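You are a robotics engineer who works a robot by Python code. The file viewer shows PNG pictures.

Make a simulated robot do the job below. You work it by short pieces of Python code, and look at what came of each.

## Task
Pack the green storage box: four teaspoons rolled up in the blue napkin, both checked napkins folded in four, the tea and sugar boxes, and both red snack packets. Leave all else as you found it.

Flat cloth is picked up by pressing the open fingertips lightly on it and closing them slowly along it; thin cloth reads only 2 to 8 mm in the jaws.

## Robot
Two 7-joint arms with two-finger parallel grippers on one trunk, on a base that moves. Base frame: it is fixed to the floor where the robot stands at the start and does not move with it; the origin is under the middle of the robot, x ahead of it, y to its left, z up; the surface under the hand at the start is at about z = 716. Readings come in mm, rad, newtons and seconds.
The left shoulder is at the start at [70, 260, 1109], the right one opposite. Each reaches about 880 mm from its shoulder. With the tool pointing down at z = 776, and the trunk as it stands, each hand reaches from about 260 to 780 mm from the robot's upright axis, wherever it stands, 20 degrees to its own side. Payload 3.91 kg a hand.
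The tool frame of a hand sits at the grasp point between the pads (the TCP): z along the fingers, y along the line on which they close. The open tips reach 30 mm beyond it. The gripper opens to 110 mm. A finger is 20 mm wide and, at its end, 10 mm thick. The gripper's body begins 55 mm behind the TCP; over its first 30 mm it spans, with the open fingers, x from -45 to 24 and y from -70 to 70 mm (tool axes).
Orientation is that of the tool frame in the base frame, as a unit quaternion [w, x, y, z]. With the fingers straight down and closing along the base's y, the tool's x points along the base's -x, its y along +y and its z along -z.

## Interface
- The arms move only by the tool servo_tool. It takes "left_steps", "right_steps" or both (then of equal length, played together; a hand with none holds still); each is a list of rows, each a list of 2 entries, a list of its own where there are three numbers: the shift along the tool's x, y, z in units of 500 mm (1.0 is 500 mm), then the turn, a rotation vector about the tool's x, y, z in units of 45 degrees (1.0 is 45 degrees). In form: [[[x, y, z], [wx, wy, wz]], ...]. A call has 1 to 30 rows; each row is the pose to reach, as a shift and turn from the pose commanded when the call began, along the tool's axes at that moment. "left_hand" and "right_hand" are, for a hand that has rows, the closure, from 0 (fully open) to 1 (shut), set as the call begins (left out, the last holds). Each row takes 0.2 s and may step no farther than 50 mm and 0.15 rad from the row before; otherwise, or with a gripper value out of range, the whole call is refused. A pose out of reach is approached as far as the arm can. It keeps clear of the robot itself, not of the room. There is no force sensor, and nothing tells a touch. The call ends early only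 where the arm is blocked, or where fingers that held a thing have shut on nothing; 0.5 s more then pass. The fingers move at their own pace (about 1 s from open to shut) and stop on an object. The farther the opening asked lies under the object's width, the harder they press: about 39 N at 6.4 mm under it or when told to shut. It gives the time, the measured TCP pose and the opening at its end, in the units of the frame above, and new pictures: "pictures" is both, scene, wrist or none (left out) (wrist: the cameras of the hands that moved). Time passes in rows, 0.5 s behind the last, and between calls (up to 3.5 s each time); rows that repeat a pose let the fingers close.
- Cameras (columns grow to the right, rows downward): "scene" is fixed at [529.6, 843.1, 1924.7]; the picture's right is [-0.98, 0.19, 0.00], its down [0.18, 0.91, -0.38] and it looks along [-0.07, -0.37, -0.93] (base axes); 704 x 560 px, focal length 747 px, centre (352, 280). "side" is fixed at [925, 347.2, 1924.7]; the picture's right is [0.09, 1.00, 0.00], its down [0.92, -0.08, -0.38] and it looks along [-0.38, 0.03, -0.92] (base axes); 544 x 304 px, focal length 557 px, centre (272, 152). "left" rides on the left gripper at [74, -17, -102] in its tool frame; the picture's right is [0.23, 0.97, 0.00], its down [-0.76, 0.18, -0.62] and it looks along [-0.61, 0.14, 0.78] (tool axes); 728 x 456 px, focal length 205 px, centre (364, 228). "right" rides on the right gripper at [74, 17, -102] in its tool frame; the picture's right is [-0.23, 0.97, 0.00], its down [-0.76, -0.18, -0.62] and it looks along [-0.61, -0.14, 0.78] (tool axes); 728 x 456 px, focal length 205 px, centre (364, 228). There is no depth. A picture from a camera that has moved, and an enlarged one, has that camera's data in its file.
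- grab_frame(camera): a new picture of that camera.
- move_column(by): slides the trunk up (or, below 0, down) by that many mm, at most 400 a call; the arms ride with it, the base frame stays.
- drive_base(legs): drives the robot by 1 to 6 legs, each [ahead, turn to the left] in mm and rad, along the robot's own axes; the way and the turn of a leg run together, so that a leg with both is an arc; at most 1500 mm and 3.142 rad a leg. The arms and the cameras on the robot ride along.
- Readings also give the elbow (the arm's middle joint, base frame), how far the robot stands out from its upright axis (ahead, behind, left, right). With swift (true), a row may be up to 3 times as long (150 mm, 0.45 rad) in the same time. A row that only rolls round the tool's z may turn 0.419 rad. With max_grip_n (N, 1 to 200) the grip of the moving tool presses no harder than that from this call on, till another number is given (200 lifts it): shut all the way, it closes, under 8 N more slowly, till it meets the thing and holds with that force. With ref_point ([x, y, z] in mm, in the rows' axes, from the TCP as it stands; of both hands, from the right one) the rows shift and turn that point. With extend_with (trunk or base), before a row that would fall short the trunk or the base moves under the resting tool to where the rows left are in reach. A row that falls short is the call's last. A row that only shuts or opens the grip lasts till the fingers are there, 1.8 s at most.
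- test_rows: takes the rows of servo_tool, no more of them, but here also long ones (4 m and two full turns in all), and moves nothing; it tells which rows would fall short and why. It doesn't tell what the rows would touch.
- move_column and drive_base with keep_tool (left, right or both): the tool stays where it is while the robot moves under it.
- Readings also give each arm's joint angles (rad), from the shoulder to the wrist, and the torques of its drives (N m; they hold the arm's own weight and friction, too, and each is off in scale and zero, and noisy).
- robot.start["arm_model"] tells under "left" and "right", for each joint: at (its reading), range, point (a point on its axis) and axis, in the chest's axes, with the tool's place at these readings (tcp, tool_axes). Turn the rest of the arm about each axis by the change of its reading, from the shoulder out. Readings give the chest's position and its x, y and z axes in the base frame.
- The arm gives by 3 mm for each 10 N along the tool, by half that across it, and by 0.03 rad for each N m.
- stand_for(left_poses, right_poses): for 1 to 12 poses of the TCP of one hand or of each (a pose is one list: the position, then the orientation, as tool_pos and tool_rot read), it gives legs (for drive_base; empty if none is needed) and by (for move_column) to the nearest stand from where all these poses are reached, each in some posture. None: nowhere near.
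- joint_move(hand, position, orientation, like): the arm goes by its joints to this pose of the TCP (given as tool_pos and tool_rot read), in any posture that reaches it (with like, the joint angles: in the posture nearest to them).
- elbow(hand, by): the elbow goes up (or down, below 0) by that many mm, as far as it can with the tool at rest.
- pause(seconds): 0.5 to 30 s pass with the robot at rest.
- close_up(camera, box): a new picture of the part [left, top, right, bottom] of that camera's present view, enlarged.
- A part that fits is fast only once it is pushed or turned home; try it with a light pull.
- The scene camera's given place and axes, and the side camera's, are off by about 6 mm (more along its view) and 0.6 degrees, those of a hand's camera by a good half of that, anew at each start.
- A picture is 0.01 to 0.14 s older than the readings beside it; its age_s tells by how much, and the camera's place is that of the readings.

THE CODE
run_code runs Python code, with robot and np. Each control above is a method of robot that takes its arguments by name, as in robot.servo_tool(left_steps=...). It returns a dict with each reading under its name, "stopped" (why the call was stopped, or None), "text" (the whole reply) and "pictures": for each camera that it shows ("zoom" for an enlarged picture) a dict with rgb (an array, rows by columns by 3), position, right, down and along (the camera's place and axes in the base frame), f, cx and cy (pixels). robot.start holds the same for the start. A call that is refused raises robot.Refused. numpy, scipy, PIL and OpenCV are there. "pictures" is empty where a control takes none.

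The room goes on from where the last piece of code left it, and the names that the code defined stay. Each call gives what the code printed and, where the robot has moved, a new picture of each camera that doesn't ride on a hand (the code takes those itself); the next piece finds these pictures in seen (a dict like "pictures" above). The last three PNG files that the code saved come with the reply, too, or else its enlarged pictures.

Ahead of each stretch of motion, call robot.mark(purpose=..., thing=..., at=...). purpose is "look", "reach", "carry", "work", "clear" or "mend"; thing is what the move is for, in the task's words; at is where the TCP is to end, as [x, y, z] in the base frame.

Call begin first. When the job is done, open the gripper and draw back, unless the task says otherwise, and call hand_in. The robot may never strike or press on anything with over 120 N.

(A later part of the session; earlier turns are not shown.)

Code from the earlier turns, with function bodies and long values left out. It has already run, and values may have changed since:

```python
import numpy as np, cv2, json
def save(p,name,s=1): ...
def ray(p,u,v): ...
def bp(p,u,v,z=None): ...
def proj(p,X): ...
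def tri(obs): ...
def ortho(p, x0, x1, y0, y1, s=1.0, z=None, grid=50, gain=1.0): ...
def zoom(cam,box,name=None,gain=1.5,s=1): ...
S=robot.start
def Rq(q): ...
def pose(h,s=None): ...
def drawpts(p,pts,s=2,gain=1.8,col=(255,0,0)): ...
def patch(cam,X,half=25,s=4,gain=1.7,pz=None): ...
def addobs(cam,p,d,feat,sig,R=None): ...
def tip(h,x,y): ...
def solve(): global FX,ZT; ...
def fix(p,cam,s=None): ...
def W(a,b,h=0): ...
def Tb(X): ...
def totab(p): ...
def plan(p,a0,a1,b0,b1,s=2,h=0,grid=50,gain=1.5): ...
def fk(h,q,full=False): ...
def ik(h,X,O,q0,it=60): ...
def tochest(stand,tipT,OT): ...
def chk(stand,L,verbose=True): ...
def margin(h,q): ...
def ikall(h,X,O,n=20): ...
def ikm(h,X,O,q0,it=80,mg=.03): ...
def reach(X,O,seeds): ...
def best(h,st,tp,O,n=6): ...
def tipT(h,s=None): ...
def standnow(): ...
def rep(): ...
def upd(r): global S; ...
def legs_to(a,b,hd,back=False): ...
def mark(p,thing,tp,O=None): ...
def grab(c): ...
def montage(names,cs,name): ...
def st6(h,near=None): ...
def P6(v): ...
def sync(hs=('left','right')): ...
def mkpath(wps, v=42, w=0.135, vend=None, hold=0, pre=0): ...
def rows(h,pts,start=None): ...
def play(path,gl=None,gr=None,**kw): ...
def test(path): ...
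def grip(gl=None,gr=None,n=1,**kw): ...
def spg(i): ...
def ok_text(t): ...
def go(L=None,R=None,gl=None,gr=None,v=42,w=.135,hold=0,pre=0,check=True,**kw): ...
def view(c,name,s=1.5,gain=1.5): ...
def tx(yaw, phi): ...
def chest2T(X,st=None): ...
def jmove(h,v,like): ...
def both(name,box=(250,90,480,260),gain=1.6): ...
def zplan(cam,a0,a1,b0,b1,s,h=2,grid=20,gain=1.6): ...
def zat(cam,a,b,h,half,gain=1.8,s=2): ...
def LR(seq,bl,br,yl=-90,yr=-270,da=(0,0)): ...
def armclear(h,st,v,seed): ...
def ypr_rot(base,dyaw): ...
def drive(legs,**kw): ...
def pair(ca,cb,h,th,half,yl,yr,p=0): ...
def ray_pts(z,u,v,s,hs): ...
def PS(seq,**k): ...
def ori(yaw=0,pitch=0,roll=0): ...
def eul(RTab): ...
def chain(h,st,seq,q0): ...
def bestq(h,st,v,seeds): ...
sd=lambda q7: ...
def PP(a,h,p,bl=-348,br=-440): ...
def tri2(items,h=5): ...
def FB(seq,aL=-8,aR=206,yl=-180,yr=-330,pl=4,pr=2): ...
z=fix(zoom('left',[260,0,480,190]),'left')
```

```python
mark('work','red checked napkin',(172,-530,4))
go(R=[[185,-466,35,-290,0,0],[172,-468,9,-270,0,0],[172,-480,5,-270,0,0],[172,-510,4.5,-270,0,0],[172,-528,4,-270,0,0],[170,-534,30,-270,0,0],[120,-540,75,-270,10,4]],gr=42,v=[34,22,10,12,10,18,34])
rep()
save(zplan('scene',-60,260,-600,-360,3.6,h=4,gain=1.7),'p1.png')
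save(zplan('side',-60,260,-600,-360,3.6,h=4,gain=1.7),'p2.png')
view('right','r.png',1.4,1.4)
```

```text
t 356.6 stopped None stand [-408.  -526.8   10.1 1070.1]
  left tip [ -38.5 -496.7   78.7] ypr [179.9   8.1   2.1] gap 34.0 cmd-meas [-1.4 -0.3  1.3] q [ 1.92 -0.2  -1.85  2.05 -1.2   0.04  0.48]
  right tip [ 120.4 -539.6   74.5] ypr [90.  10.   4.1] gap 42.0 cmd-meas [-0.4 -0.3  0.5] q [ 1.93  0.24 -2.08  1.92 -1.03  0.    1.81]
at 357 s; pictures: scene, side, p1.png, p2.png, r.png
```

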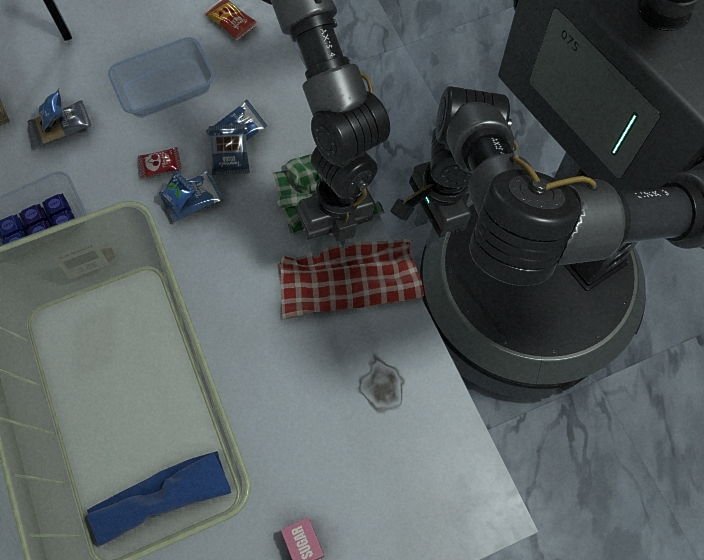

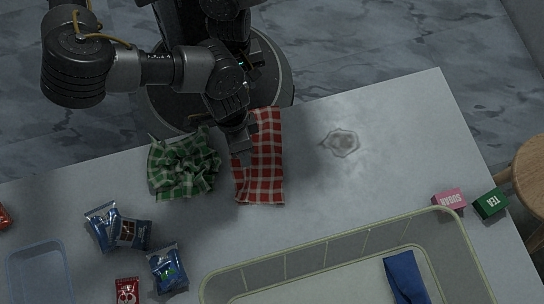

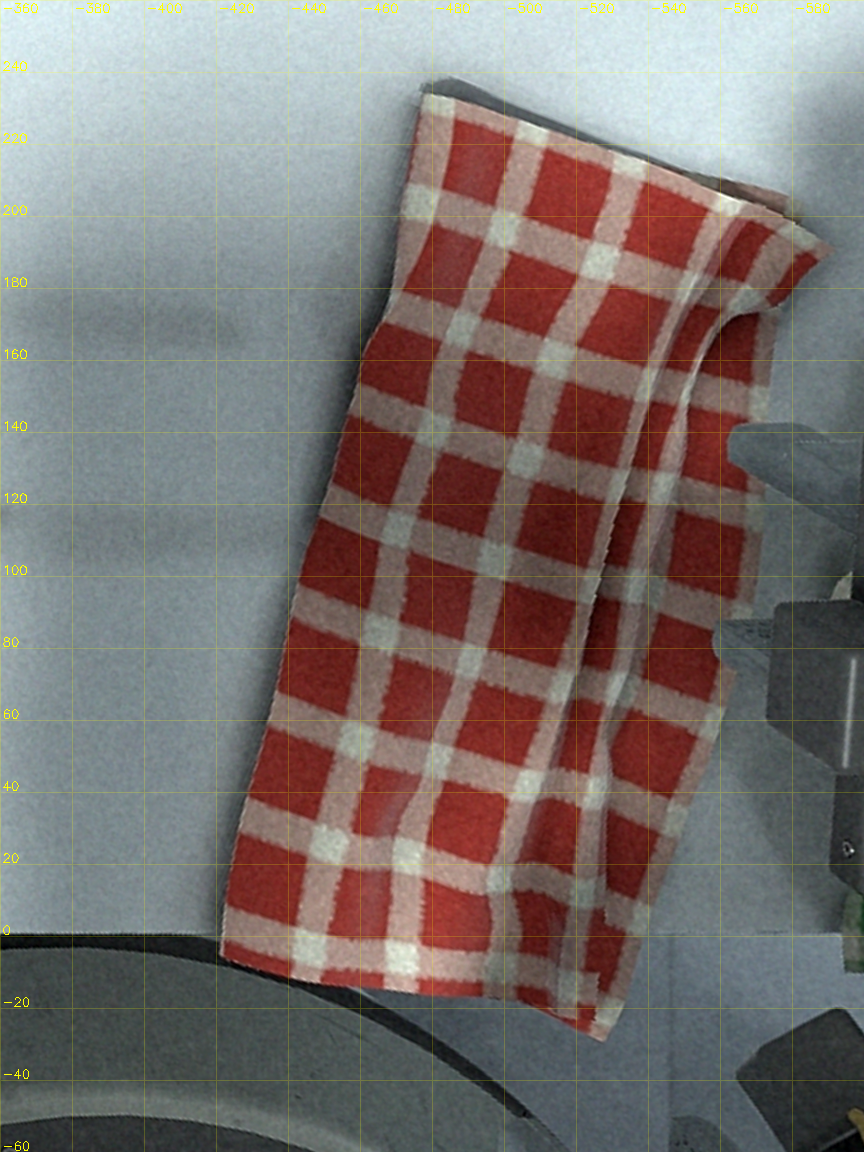

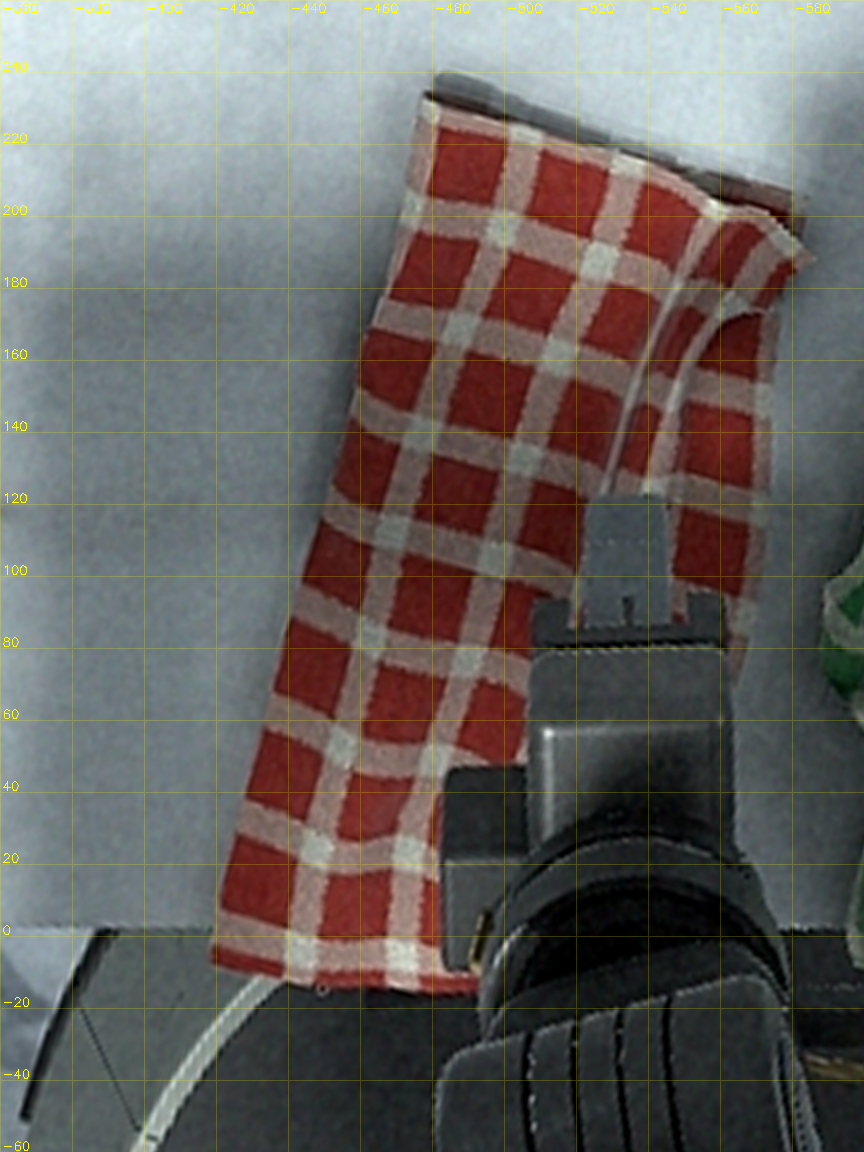

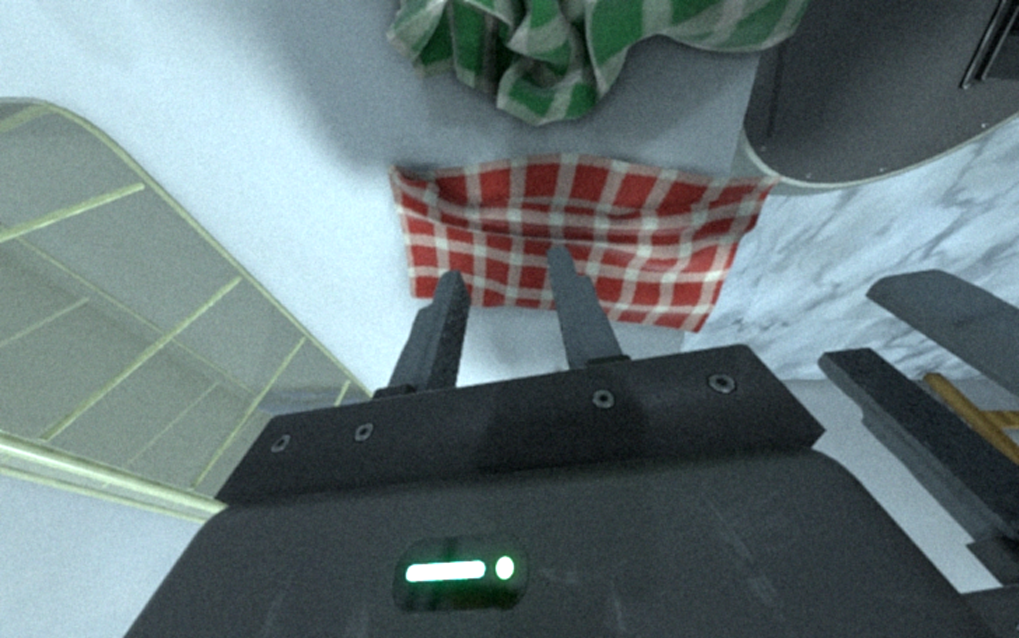

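```python
qL=np.array(S['left_joint angles']);qR=np.array(S['right_joint angles'])
for st in [(-559,-548,6,940),(-600,-553,6,900),(-620,-555,6,860)]:
    print(st)
    chain('left',st,[[-150,-440,40,-150,20,-5],[-90,-425,10,-100,60,-11],[-40,-430,0,-90,80,-11],[-3,-436,0,-90,80,-11],[-20,-436,120,-90,40,-11],[125,-436,70,-90,10,-11]],qL)
    chain('right',st,[[-60,-540,60,-270,20,4],[-70,-525,20,-270,60,11],[-40,-520,0,-270,80,11],[-3,-513,0,-270,80,11],[-20,-513,120,-270,40,11],[125,-513,70,-270,10,11]],qR)
```

```text
(-559, -548, 6, 940)
    [-150.0, -440.0, 40.0, -150.0, 20.0, -5.0] [2.08, 0.19, -1.77, 2.38, -1.23, -0.07, 1.02] 0.0 0.14 elb [-191.0, -205.0, 405.0] w [-247.0, -417.0, 320.0]
    [-90.0, -425.0, 10.0, -100.0, 60.0, -11.0] [2.11, -0.37, -2.54, 2.48, -1.36, -1.16, 2.69] 24.2 0.03 elb [-192.0, -403.0, 379.0] w [-280.0, -441.0, 166.0]
    [-40.0, -430.0, 0.0, -90.0, 80.0, -11.0] [2.1, -0.37, -2.54, 2.33, -1.44, -1.16, 2.97] 97.7 0.03 elb [-191.0, -403.0, 378.0] w [-251.0, -460.0, 159.0]
    [-3.0, -436.0, 0.0, -90.0, 80.0, -11.0] [2.08, -0.37, -2.54, 2.26, -1.44, -1.16, 2.97] 92.8 0.03 elb [-187.0, -402.0, 370.0] w [-238.0, -469.0, 152.0]
    [-20.0, -436.0, 120.0, -90.0, 40.0, -11.0] [2.26, 0.28, -2.0, 2.16, -0.94, -0.28, 1.68] 0.0 0.35 elb [-233.0, -173.0, 452.0] w [-190.0, -382.0, 356.0]
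    [125.0, -436.0, 70.0, -90.0, 10.0, -11.0] [2.0, -0.04, -2.21, 0.94, -0.95, 0.7, 1.05] 0.0 0.35 elb [-164.0, -285.0, 365.0] w [34.0, -407.0, 337.0]
    [-60.0, -540.0, 60.0, -270.0, 20.0, 4.0] [2.17, 0.1, -1.92, 2.03, -1.14, 0.07, 2.0] 0.0 0.32 elb [-143.0, -777.0, 430.0] w [-166.0, -563.0, 337.0]
    [-70.0, -525.0, 20.0, -270.0, 60.0, 11.0] [2.16, -0.37, -2.29, 2.42, -1.44, -0.8, 2.97] 40.0 0.03 elb [-184.0, -611.0, 401.0] w [-284.0, -552.0, 197.0]
    [-40.0, -520.0, 0.0, -270.0, 80.0, 11.0] [2.05, -0.37, -2.54, 2.24, -1.44, -1.08, 2.97] 109.2 0.03 elb [-161.0, -613.0, 361.0] w [-227.0, -556.0, 144.0]
    [-3.0, -513.0, 0.0, -270.0, 80.0, 11.0] [2.03, -0.37, -2.54, 2.17, -1.44, -1.07, 2.97] 96.9 0.03 elb [-159.0, -613.0, 356.0] w [-216.0, -546.0, 139.0]
    [-20.0, -513.0, 120.0, -270.0, 40.0, 11.0] [2.32, 0.05, -2.01, 2.1, -1.05, -0.23, 2.06] 0.0 0.41 elb [-179.0, -761.0, 475.0] w [-196.0, -561.0, 353.0]
    [125.0, -513.0, 70.0, -270.0, 10.0, 11.0] [2.03, -0.03, -2.19, 1.04, -0.95, 0.6, 1.32] 0.0 0.37 elb [-121.0, -728.0, 375.0] w [34.0, -556.0, 339.0]
(-600, -553, 6, 900)
    [-150.0, -440.0, 40.0, -150.0, 20.0, -5.0] [2.12, 0.26, -1.74, 2.22, -1.24, 0.05, 0.81] 0.0 0.22 elb [-246.0, -187.0, 377.0] w [-255.0, -413.0, 317.0]
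    [-90.0, -425.0, 10.0, -100.0, 60.0, -11.0] [2.08, -0.06, -2.25, 2.46, -1.44, -1.06, 2.34] 0.1 0.03 elb [-217.0, -299.0, 352.0] w [-299.0, -429.0, 176.0]
    [-40.0, -430.0, 0.0, -90.0, 80.0, -11.0] [1.46, 0.37, -1.74, 2.26, -1.21, -1.61, 1.35] 0.0 0.26 elb [-211.0, -141.0, 140.0] w [-233.0, -372.0, 111.0]
    [-3.0, -436.0, 0.0, -90.0, 80.0, -11.0] [1.7, 0.16, -2.06, 2.11, -1.44, -1.52, 1.95] 0.2 0.03 elb [-187.0, -216.0, 219.0] w [-212.0, -421.0, 110.0]
    [-20.0, -436.0, 120.0, -90.0, 40.0, -11.0] [2.15, 0.35, -1.77, 1.97, -1.13, -0.18, 1.48] 0.2 0.34 elb [-260.0, -154.0, 379.0] w [-196.0, -378.0, 352.0]
    [125.0, -436.0, 70.0, -90.0, 10.0, -11.0] [1.96, -0.22, -2.54, 0.5, -0.85, 1.11, 1.0] 1.7 0.03 elb [-202.0, -351.0, 300.0] w [21.0, -424.0, 312.0]
    [-60.0, -540.0, 60.0, -270.0, 20.0, 4.0] [2.21, 0.11, -1.93, 1.85, -1.15, 0.18, 1.82] 0.0 0.32 elb [-193.0, -786.0, 403.0] w [-174.0, -564.0, 333.0]
    [-70.0, -525.0, 20.0, -270.0, 60.0, 11.0] [2.19, -0.31, -2.21, 2.28, -1.43, -0.72, 2.72] 0.0 0.03 elb [-221.0, -634.0, 373.0] w [-304.0, -532.0, 179.0]
    [-40.0, -520.0, 0.0, -270.0, 80.0, 11.0] [2.06, -0.37, -2.45, 2.08, -1.44, -1.0, 2.69] 58.9 0.03 elb [-205.0, -617.0, 326.0] w [-252.0, -524.0, 117.0]
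    [-3.0, -513.0, 0.0, -270.0, 80.0, 11.0] [2.0, -0.37, -2.48, 1.97, -1.44, -1.03, 2.64] 35.3 0.03 elb [-197.0, -617.0, 308.0] w [-231.0, -513.0, 101.0]
    [-20.0, -513.0, 120.0, -270.0, 40.0, 11.0] [2.33, 0.1, -1.99, 1.92, -1.04, -0.12, 1.86] 0.0 0.42 elb [-220.0, -783.0, 437.0] w [-201.0, -567.0, 349.0]
    [125.0, -513.0, 70.0, -270.0, 10.0, 11.0] [1.99, -0.22, -2.42, 0.57, -0.97, 0.96, 1.15] 0.0 0.14 elb [-172.0, -668.0, 311.0] w [22.0, -538.0, 320.0]
(-620, -555, 6, 860)
    [-150.0, -440.0, 40.0, -150.0, 20.0, -5.0] [2.18, 0.28, -1.71, 2.11, -1.26, 0.16, 0.7] 0.1 0.2 elb [-280.0, -182.0, 355.0] w [-262.0, -412.0, 313.0]
    [-90.0, -425.0, 10.0, -100.0, 60.0, -11.0] [2.04, 0.2, -1.97, 2.41, -1.4, -0.91, 1.92] 0.0 0.07 elb [-243.0, -206.0, 304.0] w [-296.0, -404.0, 190.0]
    [-40.0, -430.0, 0.0, -90.0, 80.0, -11.0] [2.08, -0.22, -2.54, 2.21, -1.44, -1.33, 2.65] 16.2 0.03 elb [-238.0, -352.0, 301.0] w [-264.0, -445.0, 88.0]
    [-3.0, -436.0, 0.0, -90.0, 80.0, -11.0] [2.11, -0.1, -2.54, 2.12, -0.84, -1.33, 1.99] 0.3 0.03 elb [-239.0, -309.0, 315.0] w [-227.0, -420.0, 109.0]
    [-20.0, -436.0, 120.0, -90.0, 40.0, -11.0] [2.58, 0.13, -2.42, 1.89, -0.46, 0.07, 1.59] 0.1 0.14 elb [-361.0, -238.0, 453.0] w [-212.0, -379.0, 340.0]
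    [125.0, -436.0, 70.0, -90.0, 10.0, -11.0] [1.92, -0.3, -2.54, 0.22, -1.07, 1.27, 0.78] 35.1 0.03 elb [-222.0, -380.0, 242.0] w [-3.0, -437.0, 300.0]
    [-60.0, -540.0, 60.0, -270.0, 20.0, 4.0] [2.27, 0.11, -1.93, 1.72, -1.16, 0.29, 1.71] 0.0 0.3 elb [-226.0, -788.0, 380.0] w [-181.0, -564.0, 328.0]
    [-70.0, -525.0, 20.0, -270.0, 60.0, 11.0] [2.25, -0.18, -2.13, 2.23, -1.34, -0.67, 2.48] 0.0 0.12 elb [-238.0, -683.0, 363.0] w [-300.0, -541.0, 187.0]
    [-40.0, -520.0, 0.0, -270.0, 80.0, 11.0] [2.15, -0.37, -2.43, 2.09, -1.44, -0.95, 2.69] 37.4 0.03 elb [-239.0, -620.0, 314.0] w [-273.0, -523.0, 103.0]
    [-3.0, -513.0, 0.0, -270.0, 80.0, 11.0] [2.09, -0.37, -2.46, 1.98, -1.44, -0.98, 2.64] 14.8 0.03 elb [-229.0, -619.0, 294.0] w [-251.0, -511.0, 88.0]
    [-20.0, -513.0, 120.0, -270.0, 40.0, 11.0] [2.41, 0.09, -2.03, 1.81, -0.98, 0.0, 1.77] 0.0 0.49 elb [-259.0, -786.0, 417.0] w [-208.0, -570.0, 344.0]
    [125.0, -513.0, 70.0, -270.0, 10.0, 11.0] [1.94, -0.31, -2.54, 0.28, -1.08, 1.19, 1.0] 23.1 0.03 elb [-199.0, -640.0, 251.0] w [1.0, -530.0, 303.0]
at 357 s; pictures: none, as the robot has not moved
```

```python
mark('reach','red checked napkin',(-3,-513,2))
drive([[-172,float(np.radians(-4))]])
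upd(robot.move_column(by=-150,keep_tool='both')); sync(); rep()
LA=[[-130,-440,60,-135,30,-6],[-70,-428,26,-98,55,-11],[-42,-430,14,-90,62,-11]]
RA=[[-55,-545,55,-272,30,6],[-52,-522,26,-270,55,11],[-42,-517,14,-270,62,11]]
go(L=LA,R=RA,check='only')
go(L=LA+[[-2,-436,2,-90,62,-11]],R=RA+[[-2,-512,2,-270,62,11]],check='only')
```

```text
t 358.4 stopped None stand [-578.5 -551.6    6.1 1070.2]
  left tip [-207.5 -547.6   80. ] ypr [175.9   8.2   1.5] gap 34.0 cmd-meas [-0. -0.  0.] q [ 1.92 -0.2  -1.85  2.05 -1.2   0.04  0.48]
  right tip [ -51.5 -602.3   75.2] ypr [85.9 10.3  3.3] gap 42.0 cmd-meas [0. 0. 0.] q [ 1.93  0.24 -2.08  1.92 -1.04  0.    1.81]
t 361.1 stopped None stand [-577.2 -551.3    6.1  920.3]
  left tip [-206.6 -547.2   80.2] ypr [175.9   8.1   1.5] gap 34.0 cmd-meas [-0. -0.  0.] q [ 2.21 -0.09 -1.61  2.02 -1.28  0.41  0.41]
  right tip [ -50.3 -601.7   75.2] ypr [85.9 10.3  3.3] gap 42.0 cmd-meas [0. 0. 0.] q [ 2.21  0.28 -1.96  1.89 -1.15  0.34  1.78]
15 right hand would fall short: row 15 (row 15: the arm would meet the robot's body; short by 5.0 mm and 0.035 rad; the last pose is in reach with the trunk moved by 100.0 mm; with extend_with the robot looks for a place from which the rows are in reach)
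16 right hand would fall short: row 14 (row 14: the arm would meet the robot's body; short by 5.0 mm and 0.052 rad; the last pose is in reach with the trunk moved by 100.0 mm; with extend_with the robot looks for a place from which the rows are in reach)
at 361 s; pictures: scene, side
```

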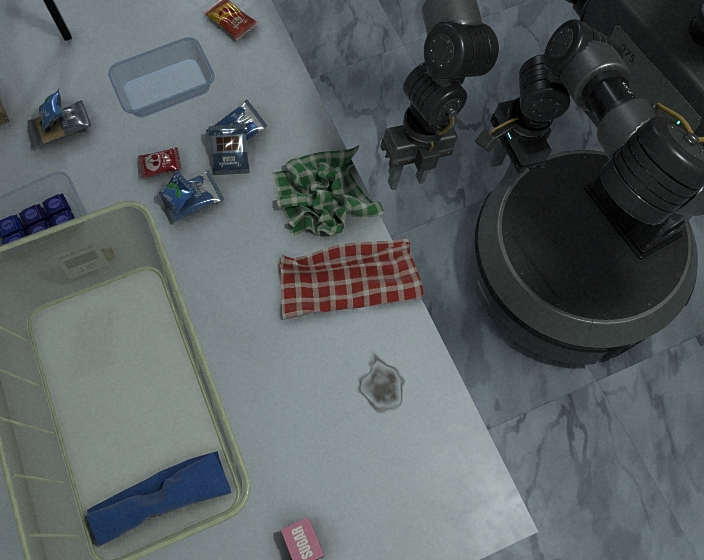

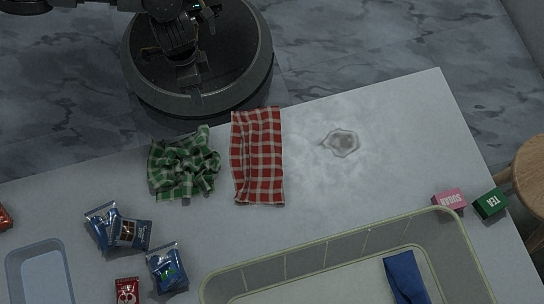

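```python
for sl,sr,p in [(-11,18,62),(-14,22,62),(-14,22,70),(-18,18,62),(-11,16,56)]:
    LA=[[-130,-440,60,-135,30,-6],[-65,-428,30,-98,p-12,sl],[-36,-430,17,-90,p,sl],[-2,-436,2,-90,p,sl]]
    RA=[[-55,-560,60,-272,28,9],[-48,-532,32,-270,p-12,sr],[-36,-524,17,-270,p,sr],[-2,-512,2,-270,p,sr]]
    print(sl,sr,p,end=' '); go(L=LA,R=RA,check='only')
```

```text
-11 18 62 16 every row is in reach
-14 22 62 16 every row is in reach
-14 22 70 17 left hand would fall short: row 15 (row 15: the arm can't take that pose from this posture; short by 5.0 mm and 0.052 rad; another posture of the arm reaches the last pose; with extend_with the robot looks for a place from which the rows are in reach)
right hand would fall short: row 15, 16 (row 15: the arm would meet the robot's body; short by 7.0 mm and 0.087 rad; the last pose is in reach with the trunk moved by 50.0 mm; with extend_with the robot looks for a place from which the rows are in reach)
-18 18 62 16 every row is in reach
-11 16 56 16 every row is in reach
at 361 s; pictures: scene, side
```

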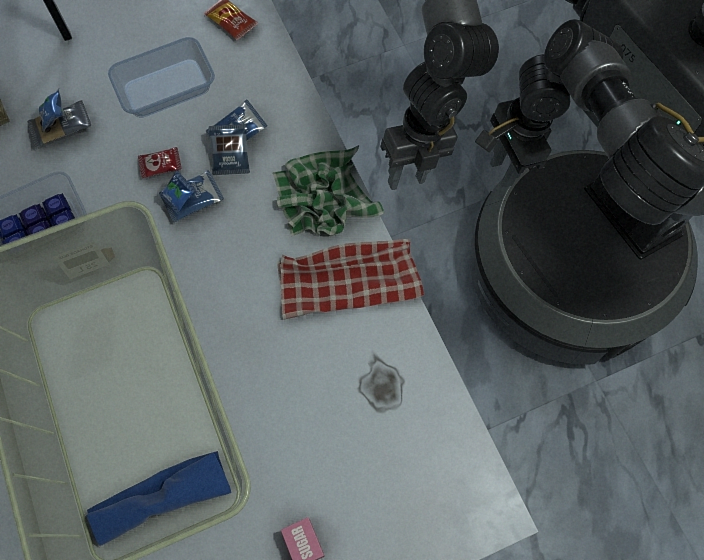

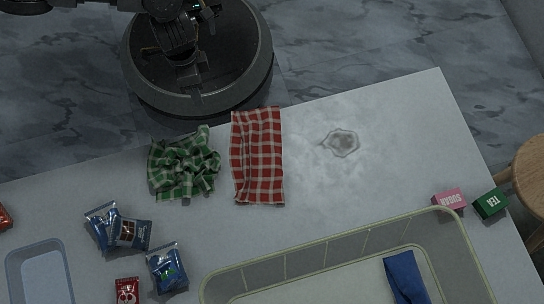

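```python
sl,sr,p=-11,18,62
LA=[[-130,-440,60,-135,30,-6],[-65,-428,30,-98,p-12,sl],[-36,-430,17,-90,p,sl]]
RA=[[-55,-560,60,-272,28,9],[-48,-532,32,-270,p-12,sr],[-38,-524,17,-270,p,sr]]
go(L=LA,R=RA,gl=50,gr=50)
rep()
view('left','l.png',1.4,1.4); view('right','r.png',1.4,1.4)
save(zplan('side',-80,100,-600,-360,3.6,h=2,gain=1.7),'p2.png')
```

```text
t 364.8 stopped None stand [-577.2 -551.2    6.1  920.1]
  left tip [ -35.9 -429.7   16.2] ypr [-89.9  61.9 -11.1] gap 50.0 cmd-meas [-0.1 -0.3  0.7] q [ 2.    0.05 -2.22  2.33 -1.25 -1.1   2.15]
  right tip [ -38.7 -524.5   16.1] ypr [90.2 61.8 18.1] gap 50.0 cmd-meas [0.6 0.6 0.8] q [ 2.11 -0.32 -2.36  2.3  -1.39 -0.98  2.75]
at 365 s; pictures: scene, side, l.png, r.png, p2.png
```

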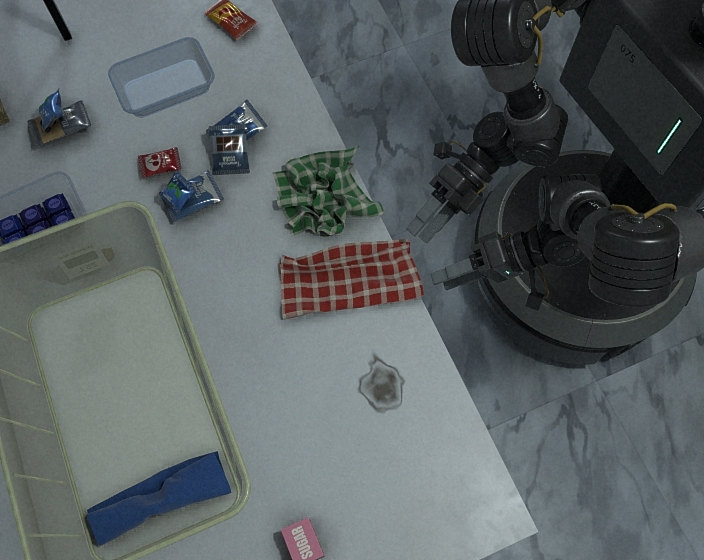

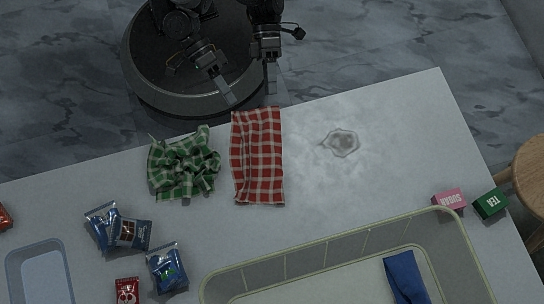

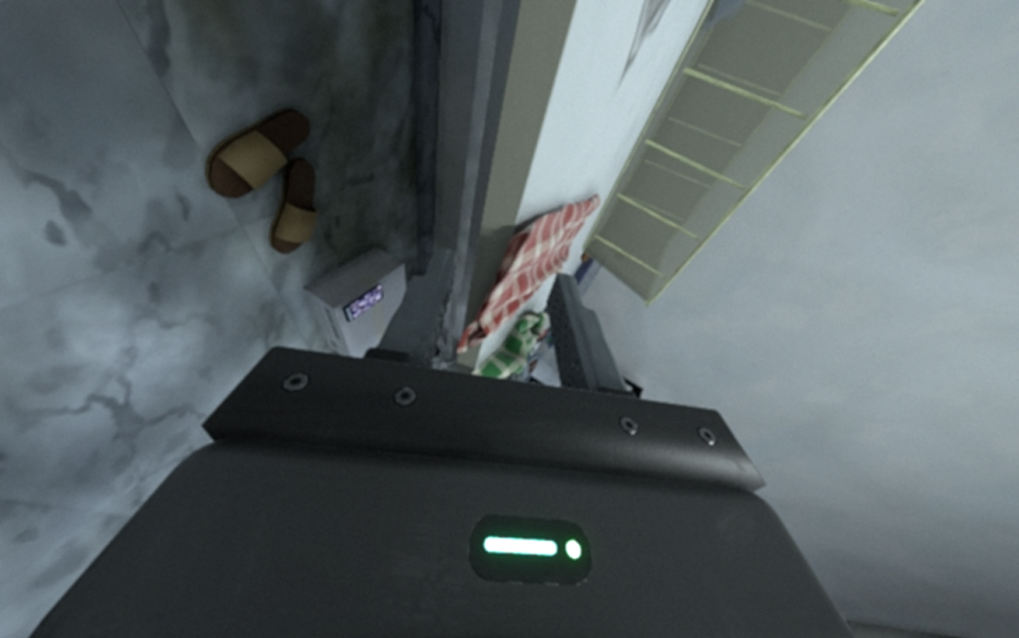

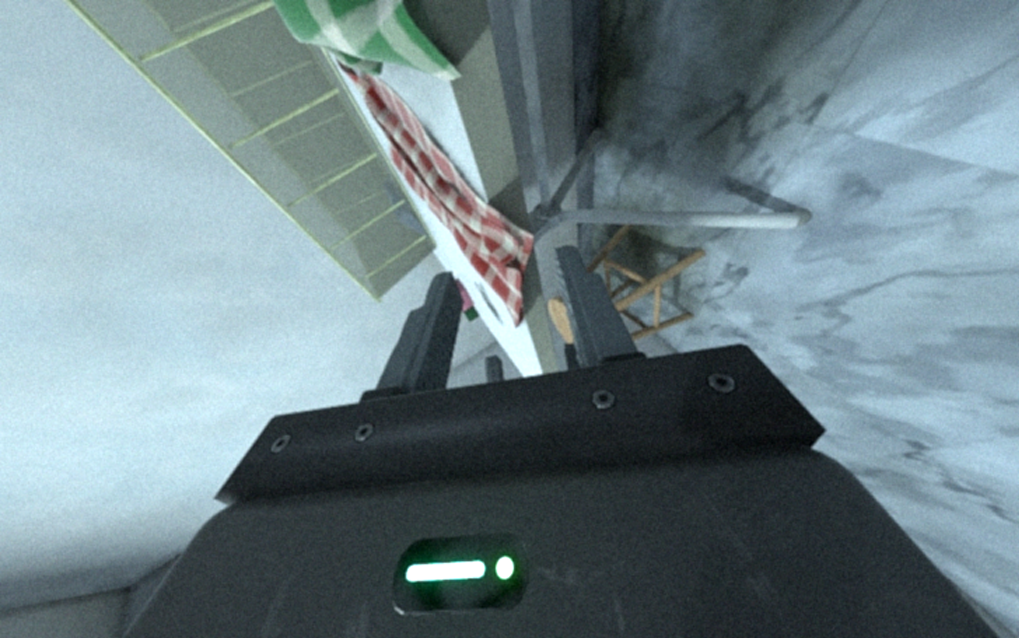

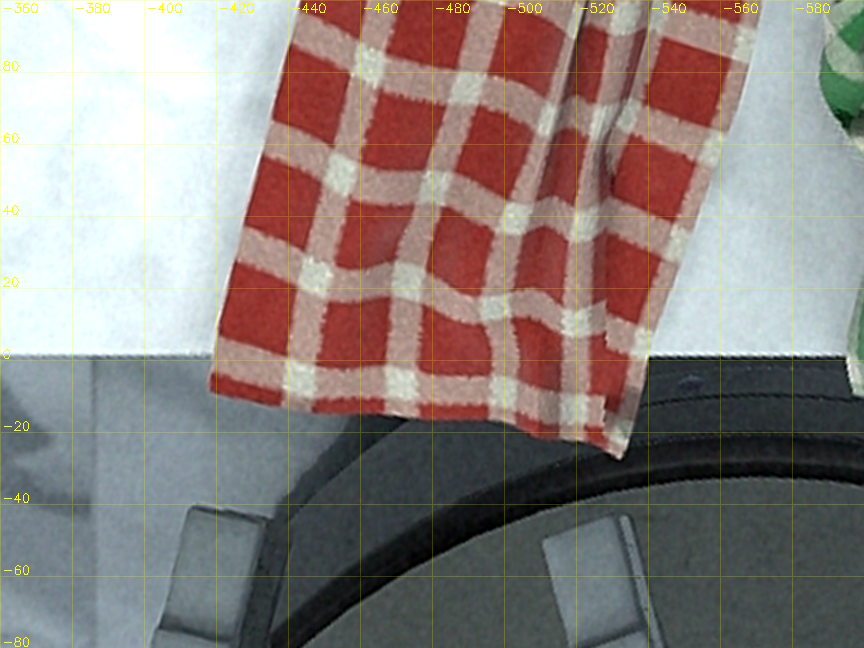

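```python
go(R=[[-4.5,-513,2.5,-270,p,sr]],v=14)
grip(gr=0,max_grip_n=12)
rep()
go(R=[[-19,-514,3,-270,p,sr]],L=[[-30,-428,14,-90,p,sl]],v=8)
rep()
save(zplan('side',-80,100,-600,-360,3.6,h=2,gain=1.7),'p2.png')
z=fix(zoom('right',[280,100,460,270]),'right'); save(np.clip(z['rgb']*1.5,0,255).astype('u1'),'p3.png',1.4)
z=fix(zoom('left',[280,100,460,270]),'left'); save(np.clip(z['rgb']*1.5,0,255).astype('u1'),'p1.png',1.4)
```

```text
t 369.5 stopped None stand [-577.5 -551.2    6.1  920.1]
  left tip [ -36.1 -429.6   16.4] ypr [-89.9  61.8 -11. ] gap 50.0 cmd-meas [ 0.1 -0.4  0.5] q [ 2.    0.05 -2.22  2.33 -1.25 -1.1   2.15]
  right tip [  -4.3 -513.     3.7] ypr [90.1 62.1 18.1] gap 2.5 cmd-meas [-0.3  0.1 -1.2] q [ 2.03 -0.17 -2.31  2.15 -1.21 -1.01  2.37]
t 370.6 stopped None stand [-577.3 -551.3    6.1  920. ]
  left tip [ -29.7 -428.4   13.8] ypr [-89.9  61.8 -11. ] gap 50.0 cmd-meas [-0.3  0.4  0.1] q [ 1.98  0.1  -2.19  2.3  -1.2  -1.1   2.04]
  right tip [ -19.6 -514.4    2.3] ypr [90.2 61.7 18. ] gap 2.4 cmd-meas [0.5 0.4 0.6] q [ 2.04 -0.23 -2.32  2.2  -1.31 -1.    2.53]
at 371 s; pictures: scene, side, p2.png, p3.png, p1.png
```

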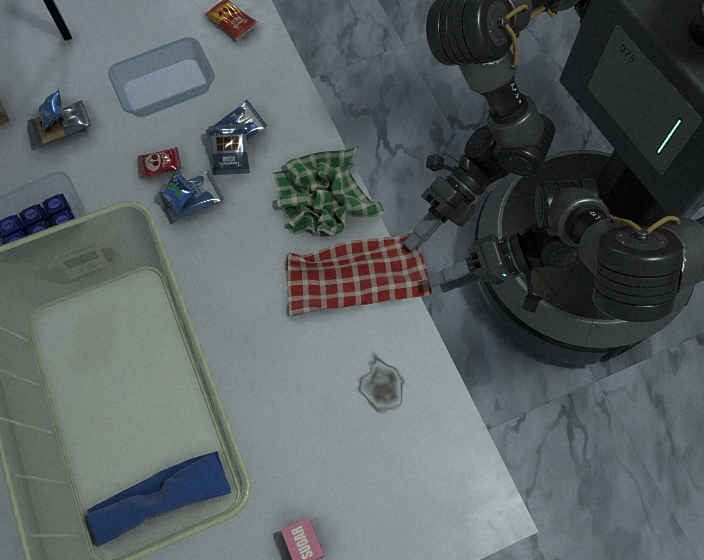

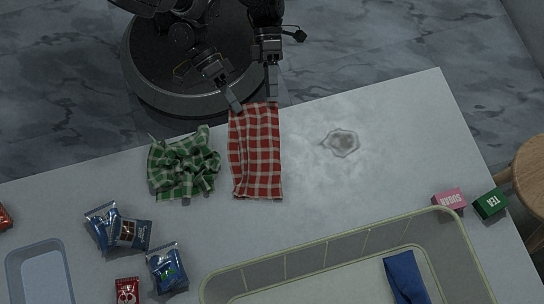

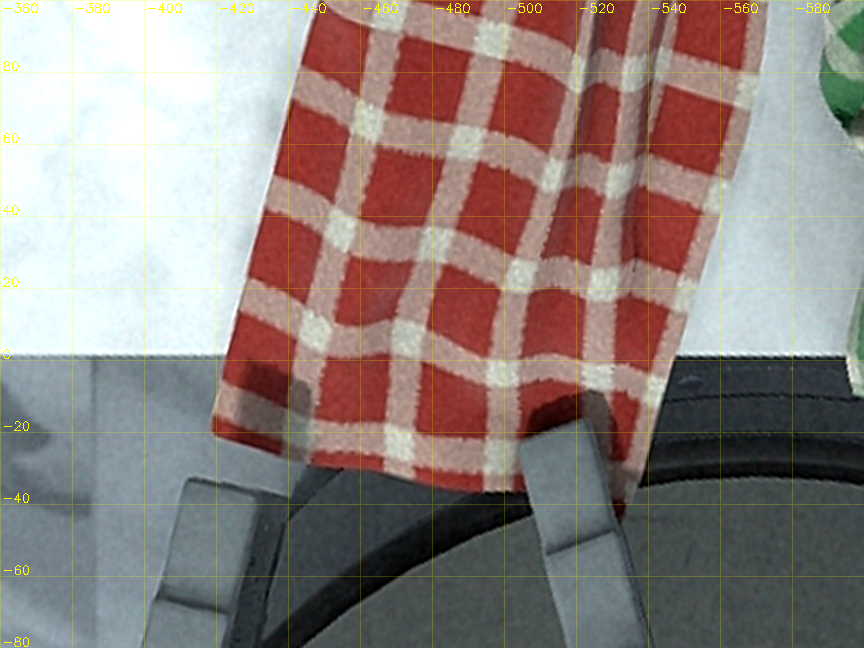

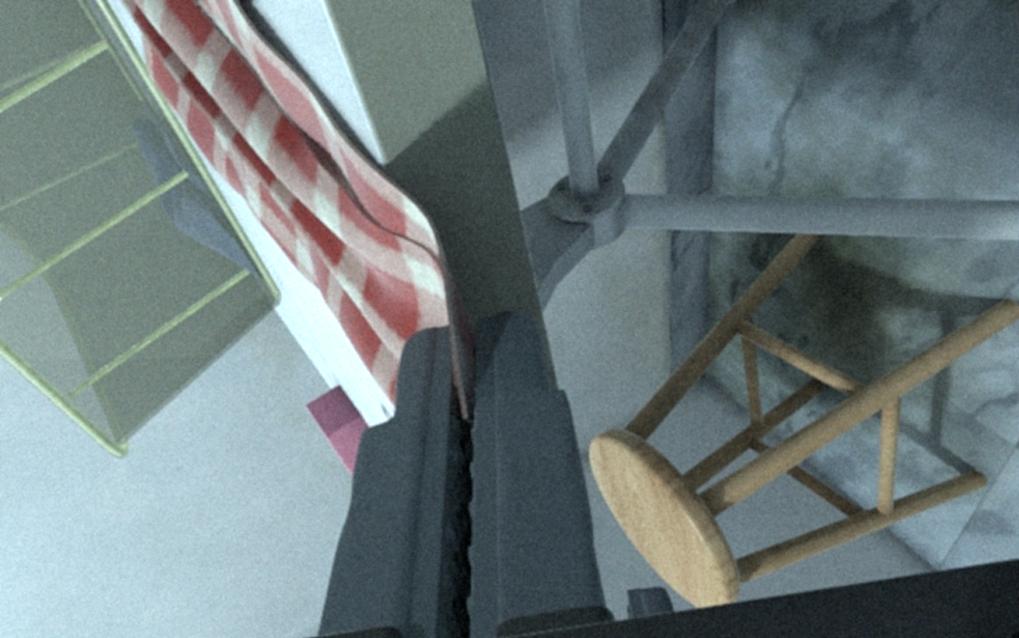

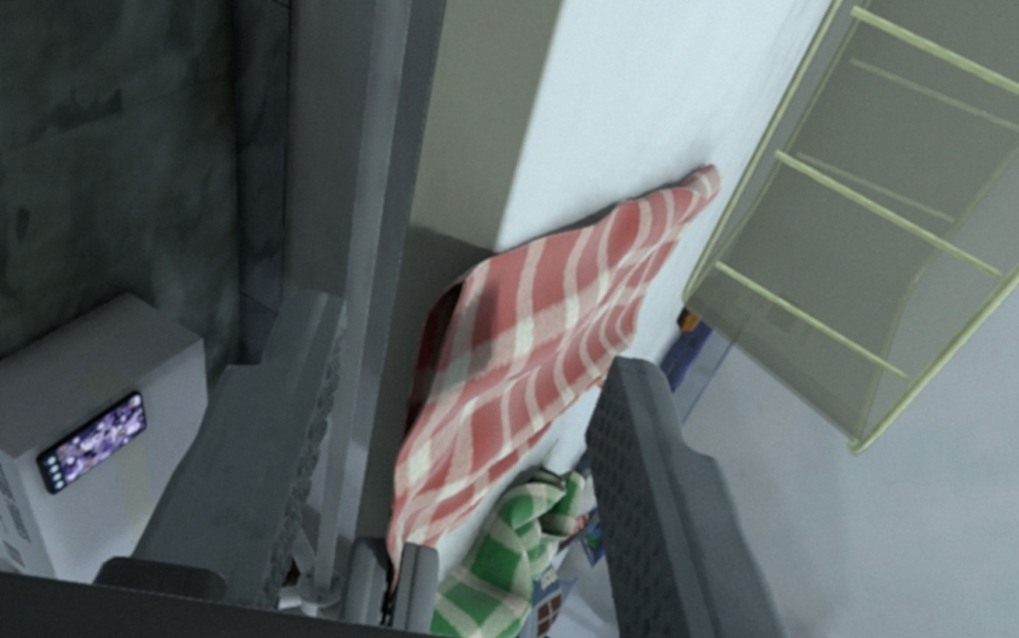

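```python
go(L=[[-4,-434,2.5,-90,p,sl]],v=14)
grip(gl=0,max_grip_n=12)
rep()
def PE(seq,bl=-436,br=-517.5,sl=-13,sr=14):
    return dict(L=[[a,bl,h,-90,p,sl] for a,h,p in seq],R=[[a,br,h,-270,p,sr] for a,h,p in seq])
mark('work','red checked napkin',(-45,-436,170))
d=PE([(-45,62,50),(-88,150,30),(-92,205,16),(-48,172,8)])
d['L'][0][0]+=4; d['R'][0][0]-=4; d['R'][0][5]=16; d['L'][0][5]=-12
go(**d,v=[24,30,30,28],gl=0,gr=0,max_grip_n=15)
rep()
view('left','l.png',1.4,1.4); view('right','r.png',1.4,1.4)
save(zat('side',-45,-476,70,150,1.8,1.8),'p2.png')
```

```text
t 375.0 stopped None stand [-577.8 -551.4    6.1  920.2]
  left tip [  -3.3 -433.7    4.4] ypr [-90.1  62.5 -11. ] gap 2.3 cmd-meas [-0.6 -0.3 -1.7] q [ 1.89  0.21 -2.13  2.19 -1.   -1.11  1.67]
  right tip [ -19.9 -514.5    2.7] ypr [90.2 61.7 18. ] gap 2.4 cmd-meas [0.8 0.5 0.2] q [ 2.04 -0.23 -2.32  2.2  -1.31 -1.    2.53]
t 377.9 stopped None stand [-577.3 -551.3    6.1  921. ]
  left tip [ -47.8 -435.9  171.3] ypr [-90.2   8.2 -13.2] gap 2.3 cmd-meas [-0.1 -0.2  0.7] q [ 2.3   0.26 -1.91  1.63 -1.08  0.62  1.37]
  right tip [ -48.8 -517.7  171.4] ypr [90.   7.8 13.9] gap 2.4 cmd-meas [0.7 0.1 0.6] q [ 2.33  0.19 -1.9   1.65 -1.04  0.58  1.7 ]
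at 380 s; pictures: scene, side, l.png, r.png, p2.png
```

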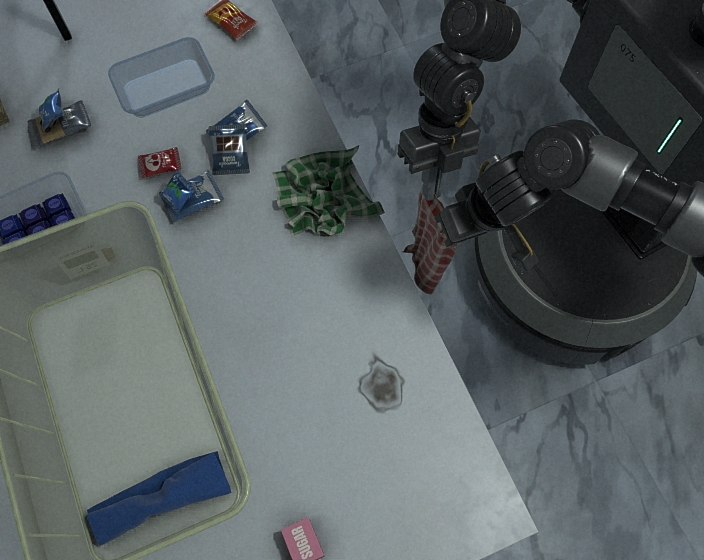

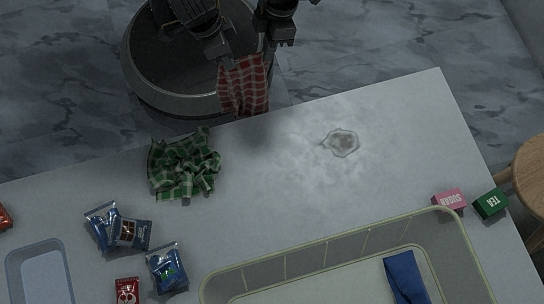

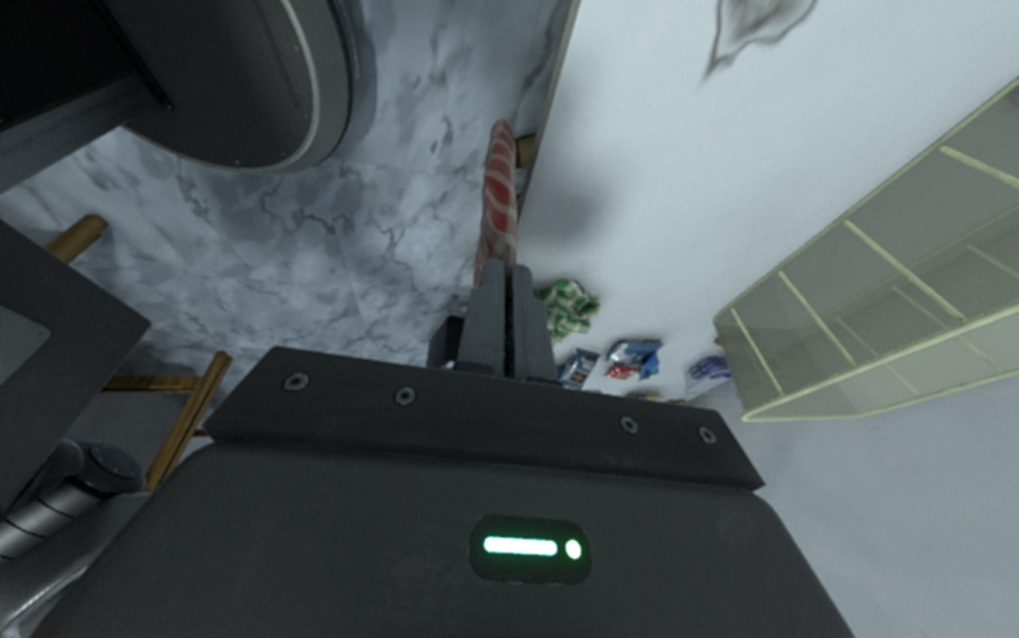

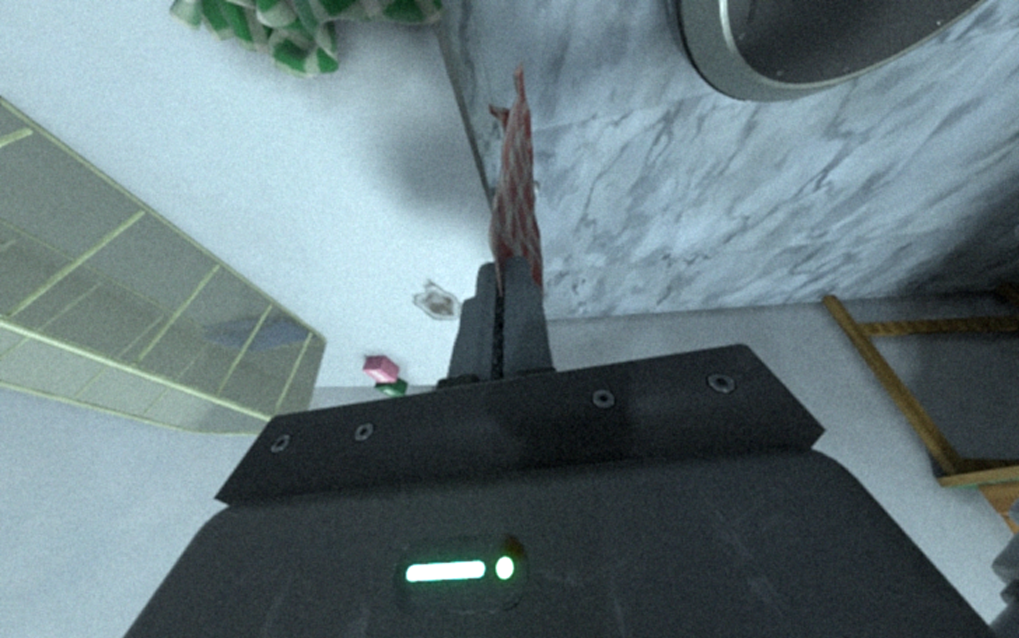

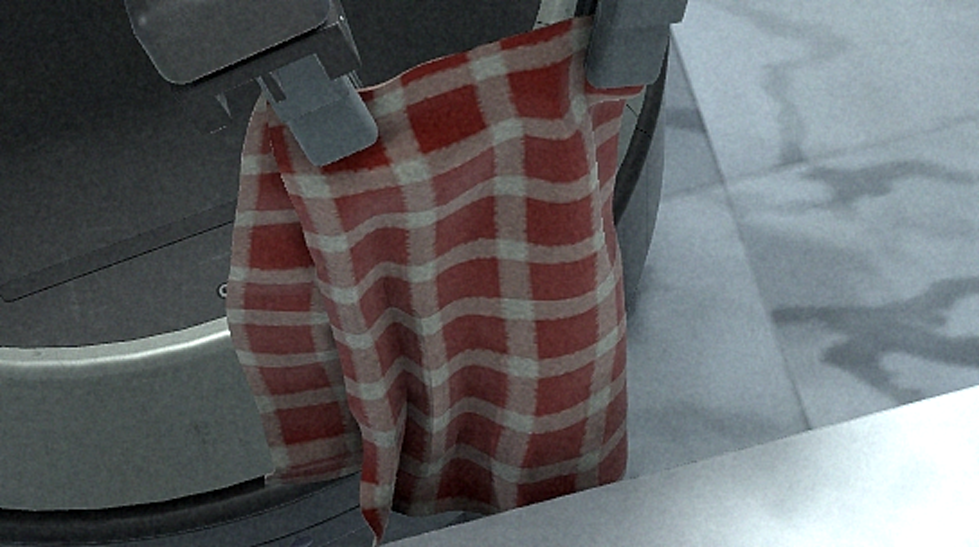

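```python
def PE(seq,bl=-436,br=-517.5,sl=-13,sr=14):
    return dict(L=[[a,bl+db,h,-90,p,sl] for a,h,p,db in seq],R=[[a,br+db,h,-270,p,sr] for a,h,p,db in seq])
mark('work','red checked napkin',(150,-421,66))
go(**PE([(-25,150,8,-15),(25,118,8,-8),(88,88,12,3),(150,66,18,15)]),v=[24,24,22,18])
rep()
view('left','l.png',1.4,1.4); view('right','r.png',1.4,1.4)
save(zplan('scene',-60,200,-580,-360,3.6,h=2,gain=1.7),'p2.png')
```

```text
t 383.1 stopped None stand [-577.3 -551.5    6.1  920.3]
  left tip [ 149.8 -420.8   65.8] ypr [-90.2  17.9 -12.9] gap 2.3 cmd-meas [ 0.1 -0.1  0.2] q [ 1.98 -0.   -2.2   0.87 -0.88  0.62  0.97]
  right tip [ 149.4 -502.5   65.2] ypr [90.4 17.9 13.8] gap 2.4 cmd-meas [ 0.6 -0.   0.8] q [ 2.01 -0.04 -2.21  0.96 -0.86  0.53  1.28]
at 383 s; pictures: scene, side, l.png, r.png, p2.png
```

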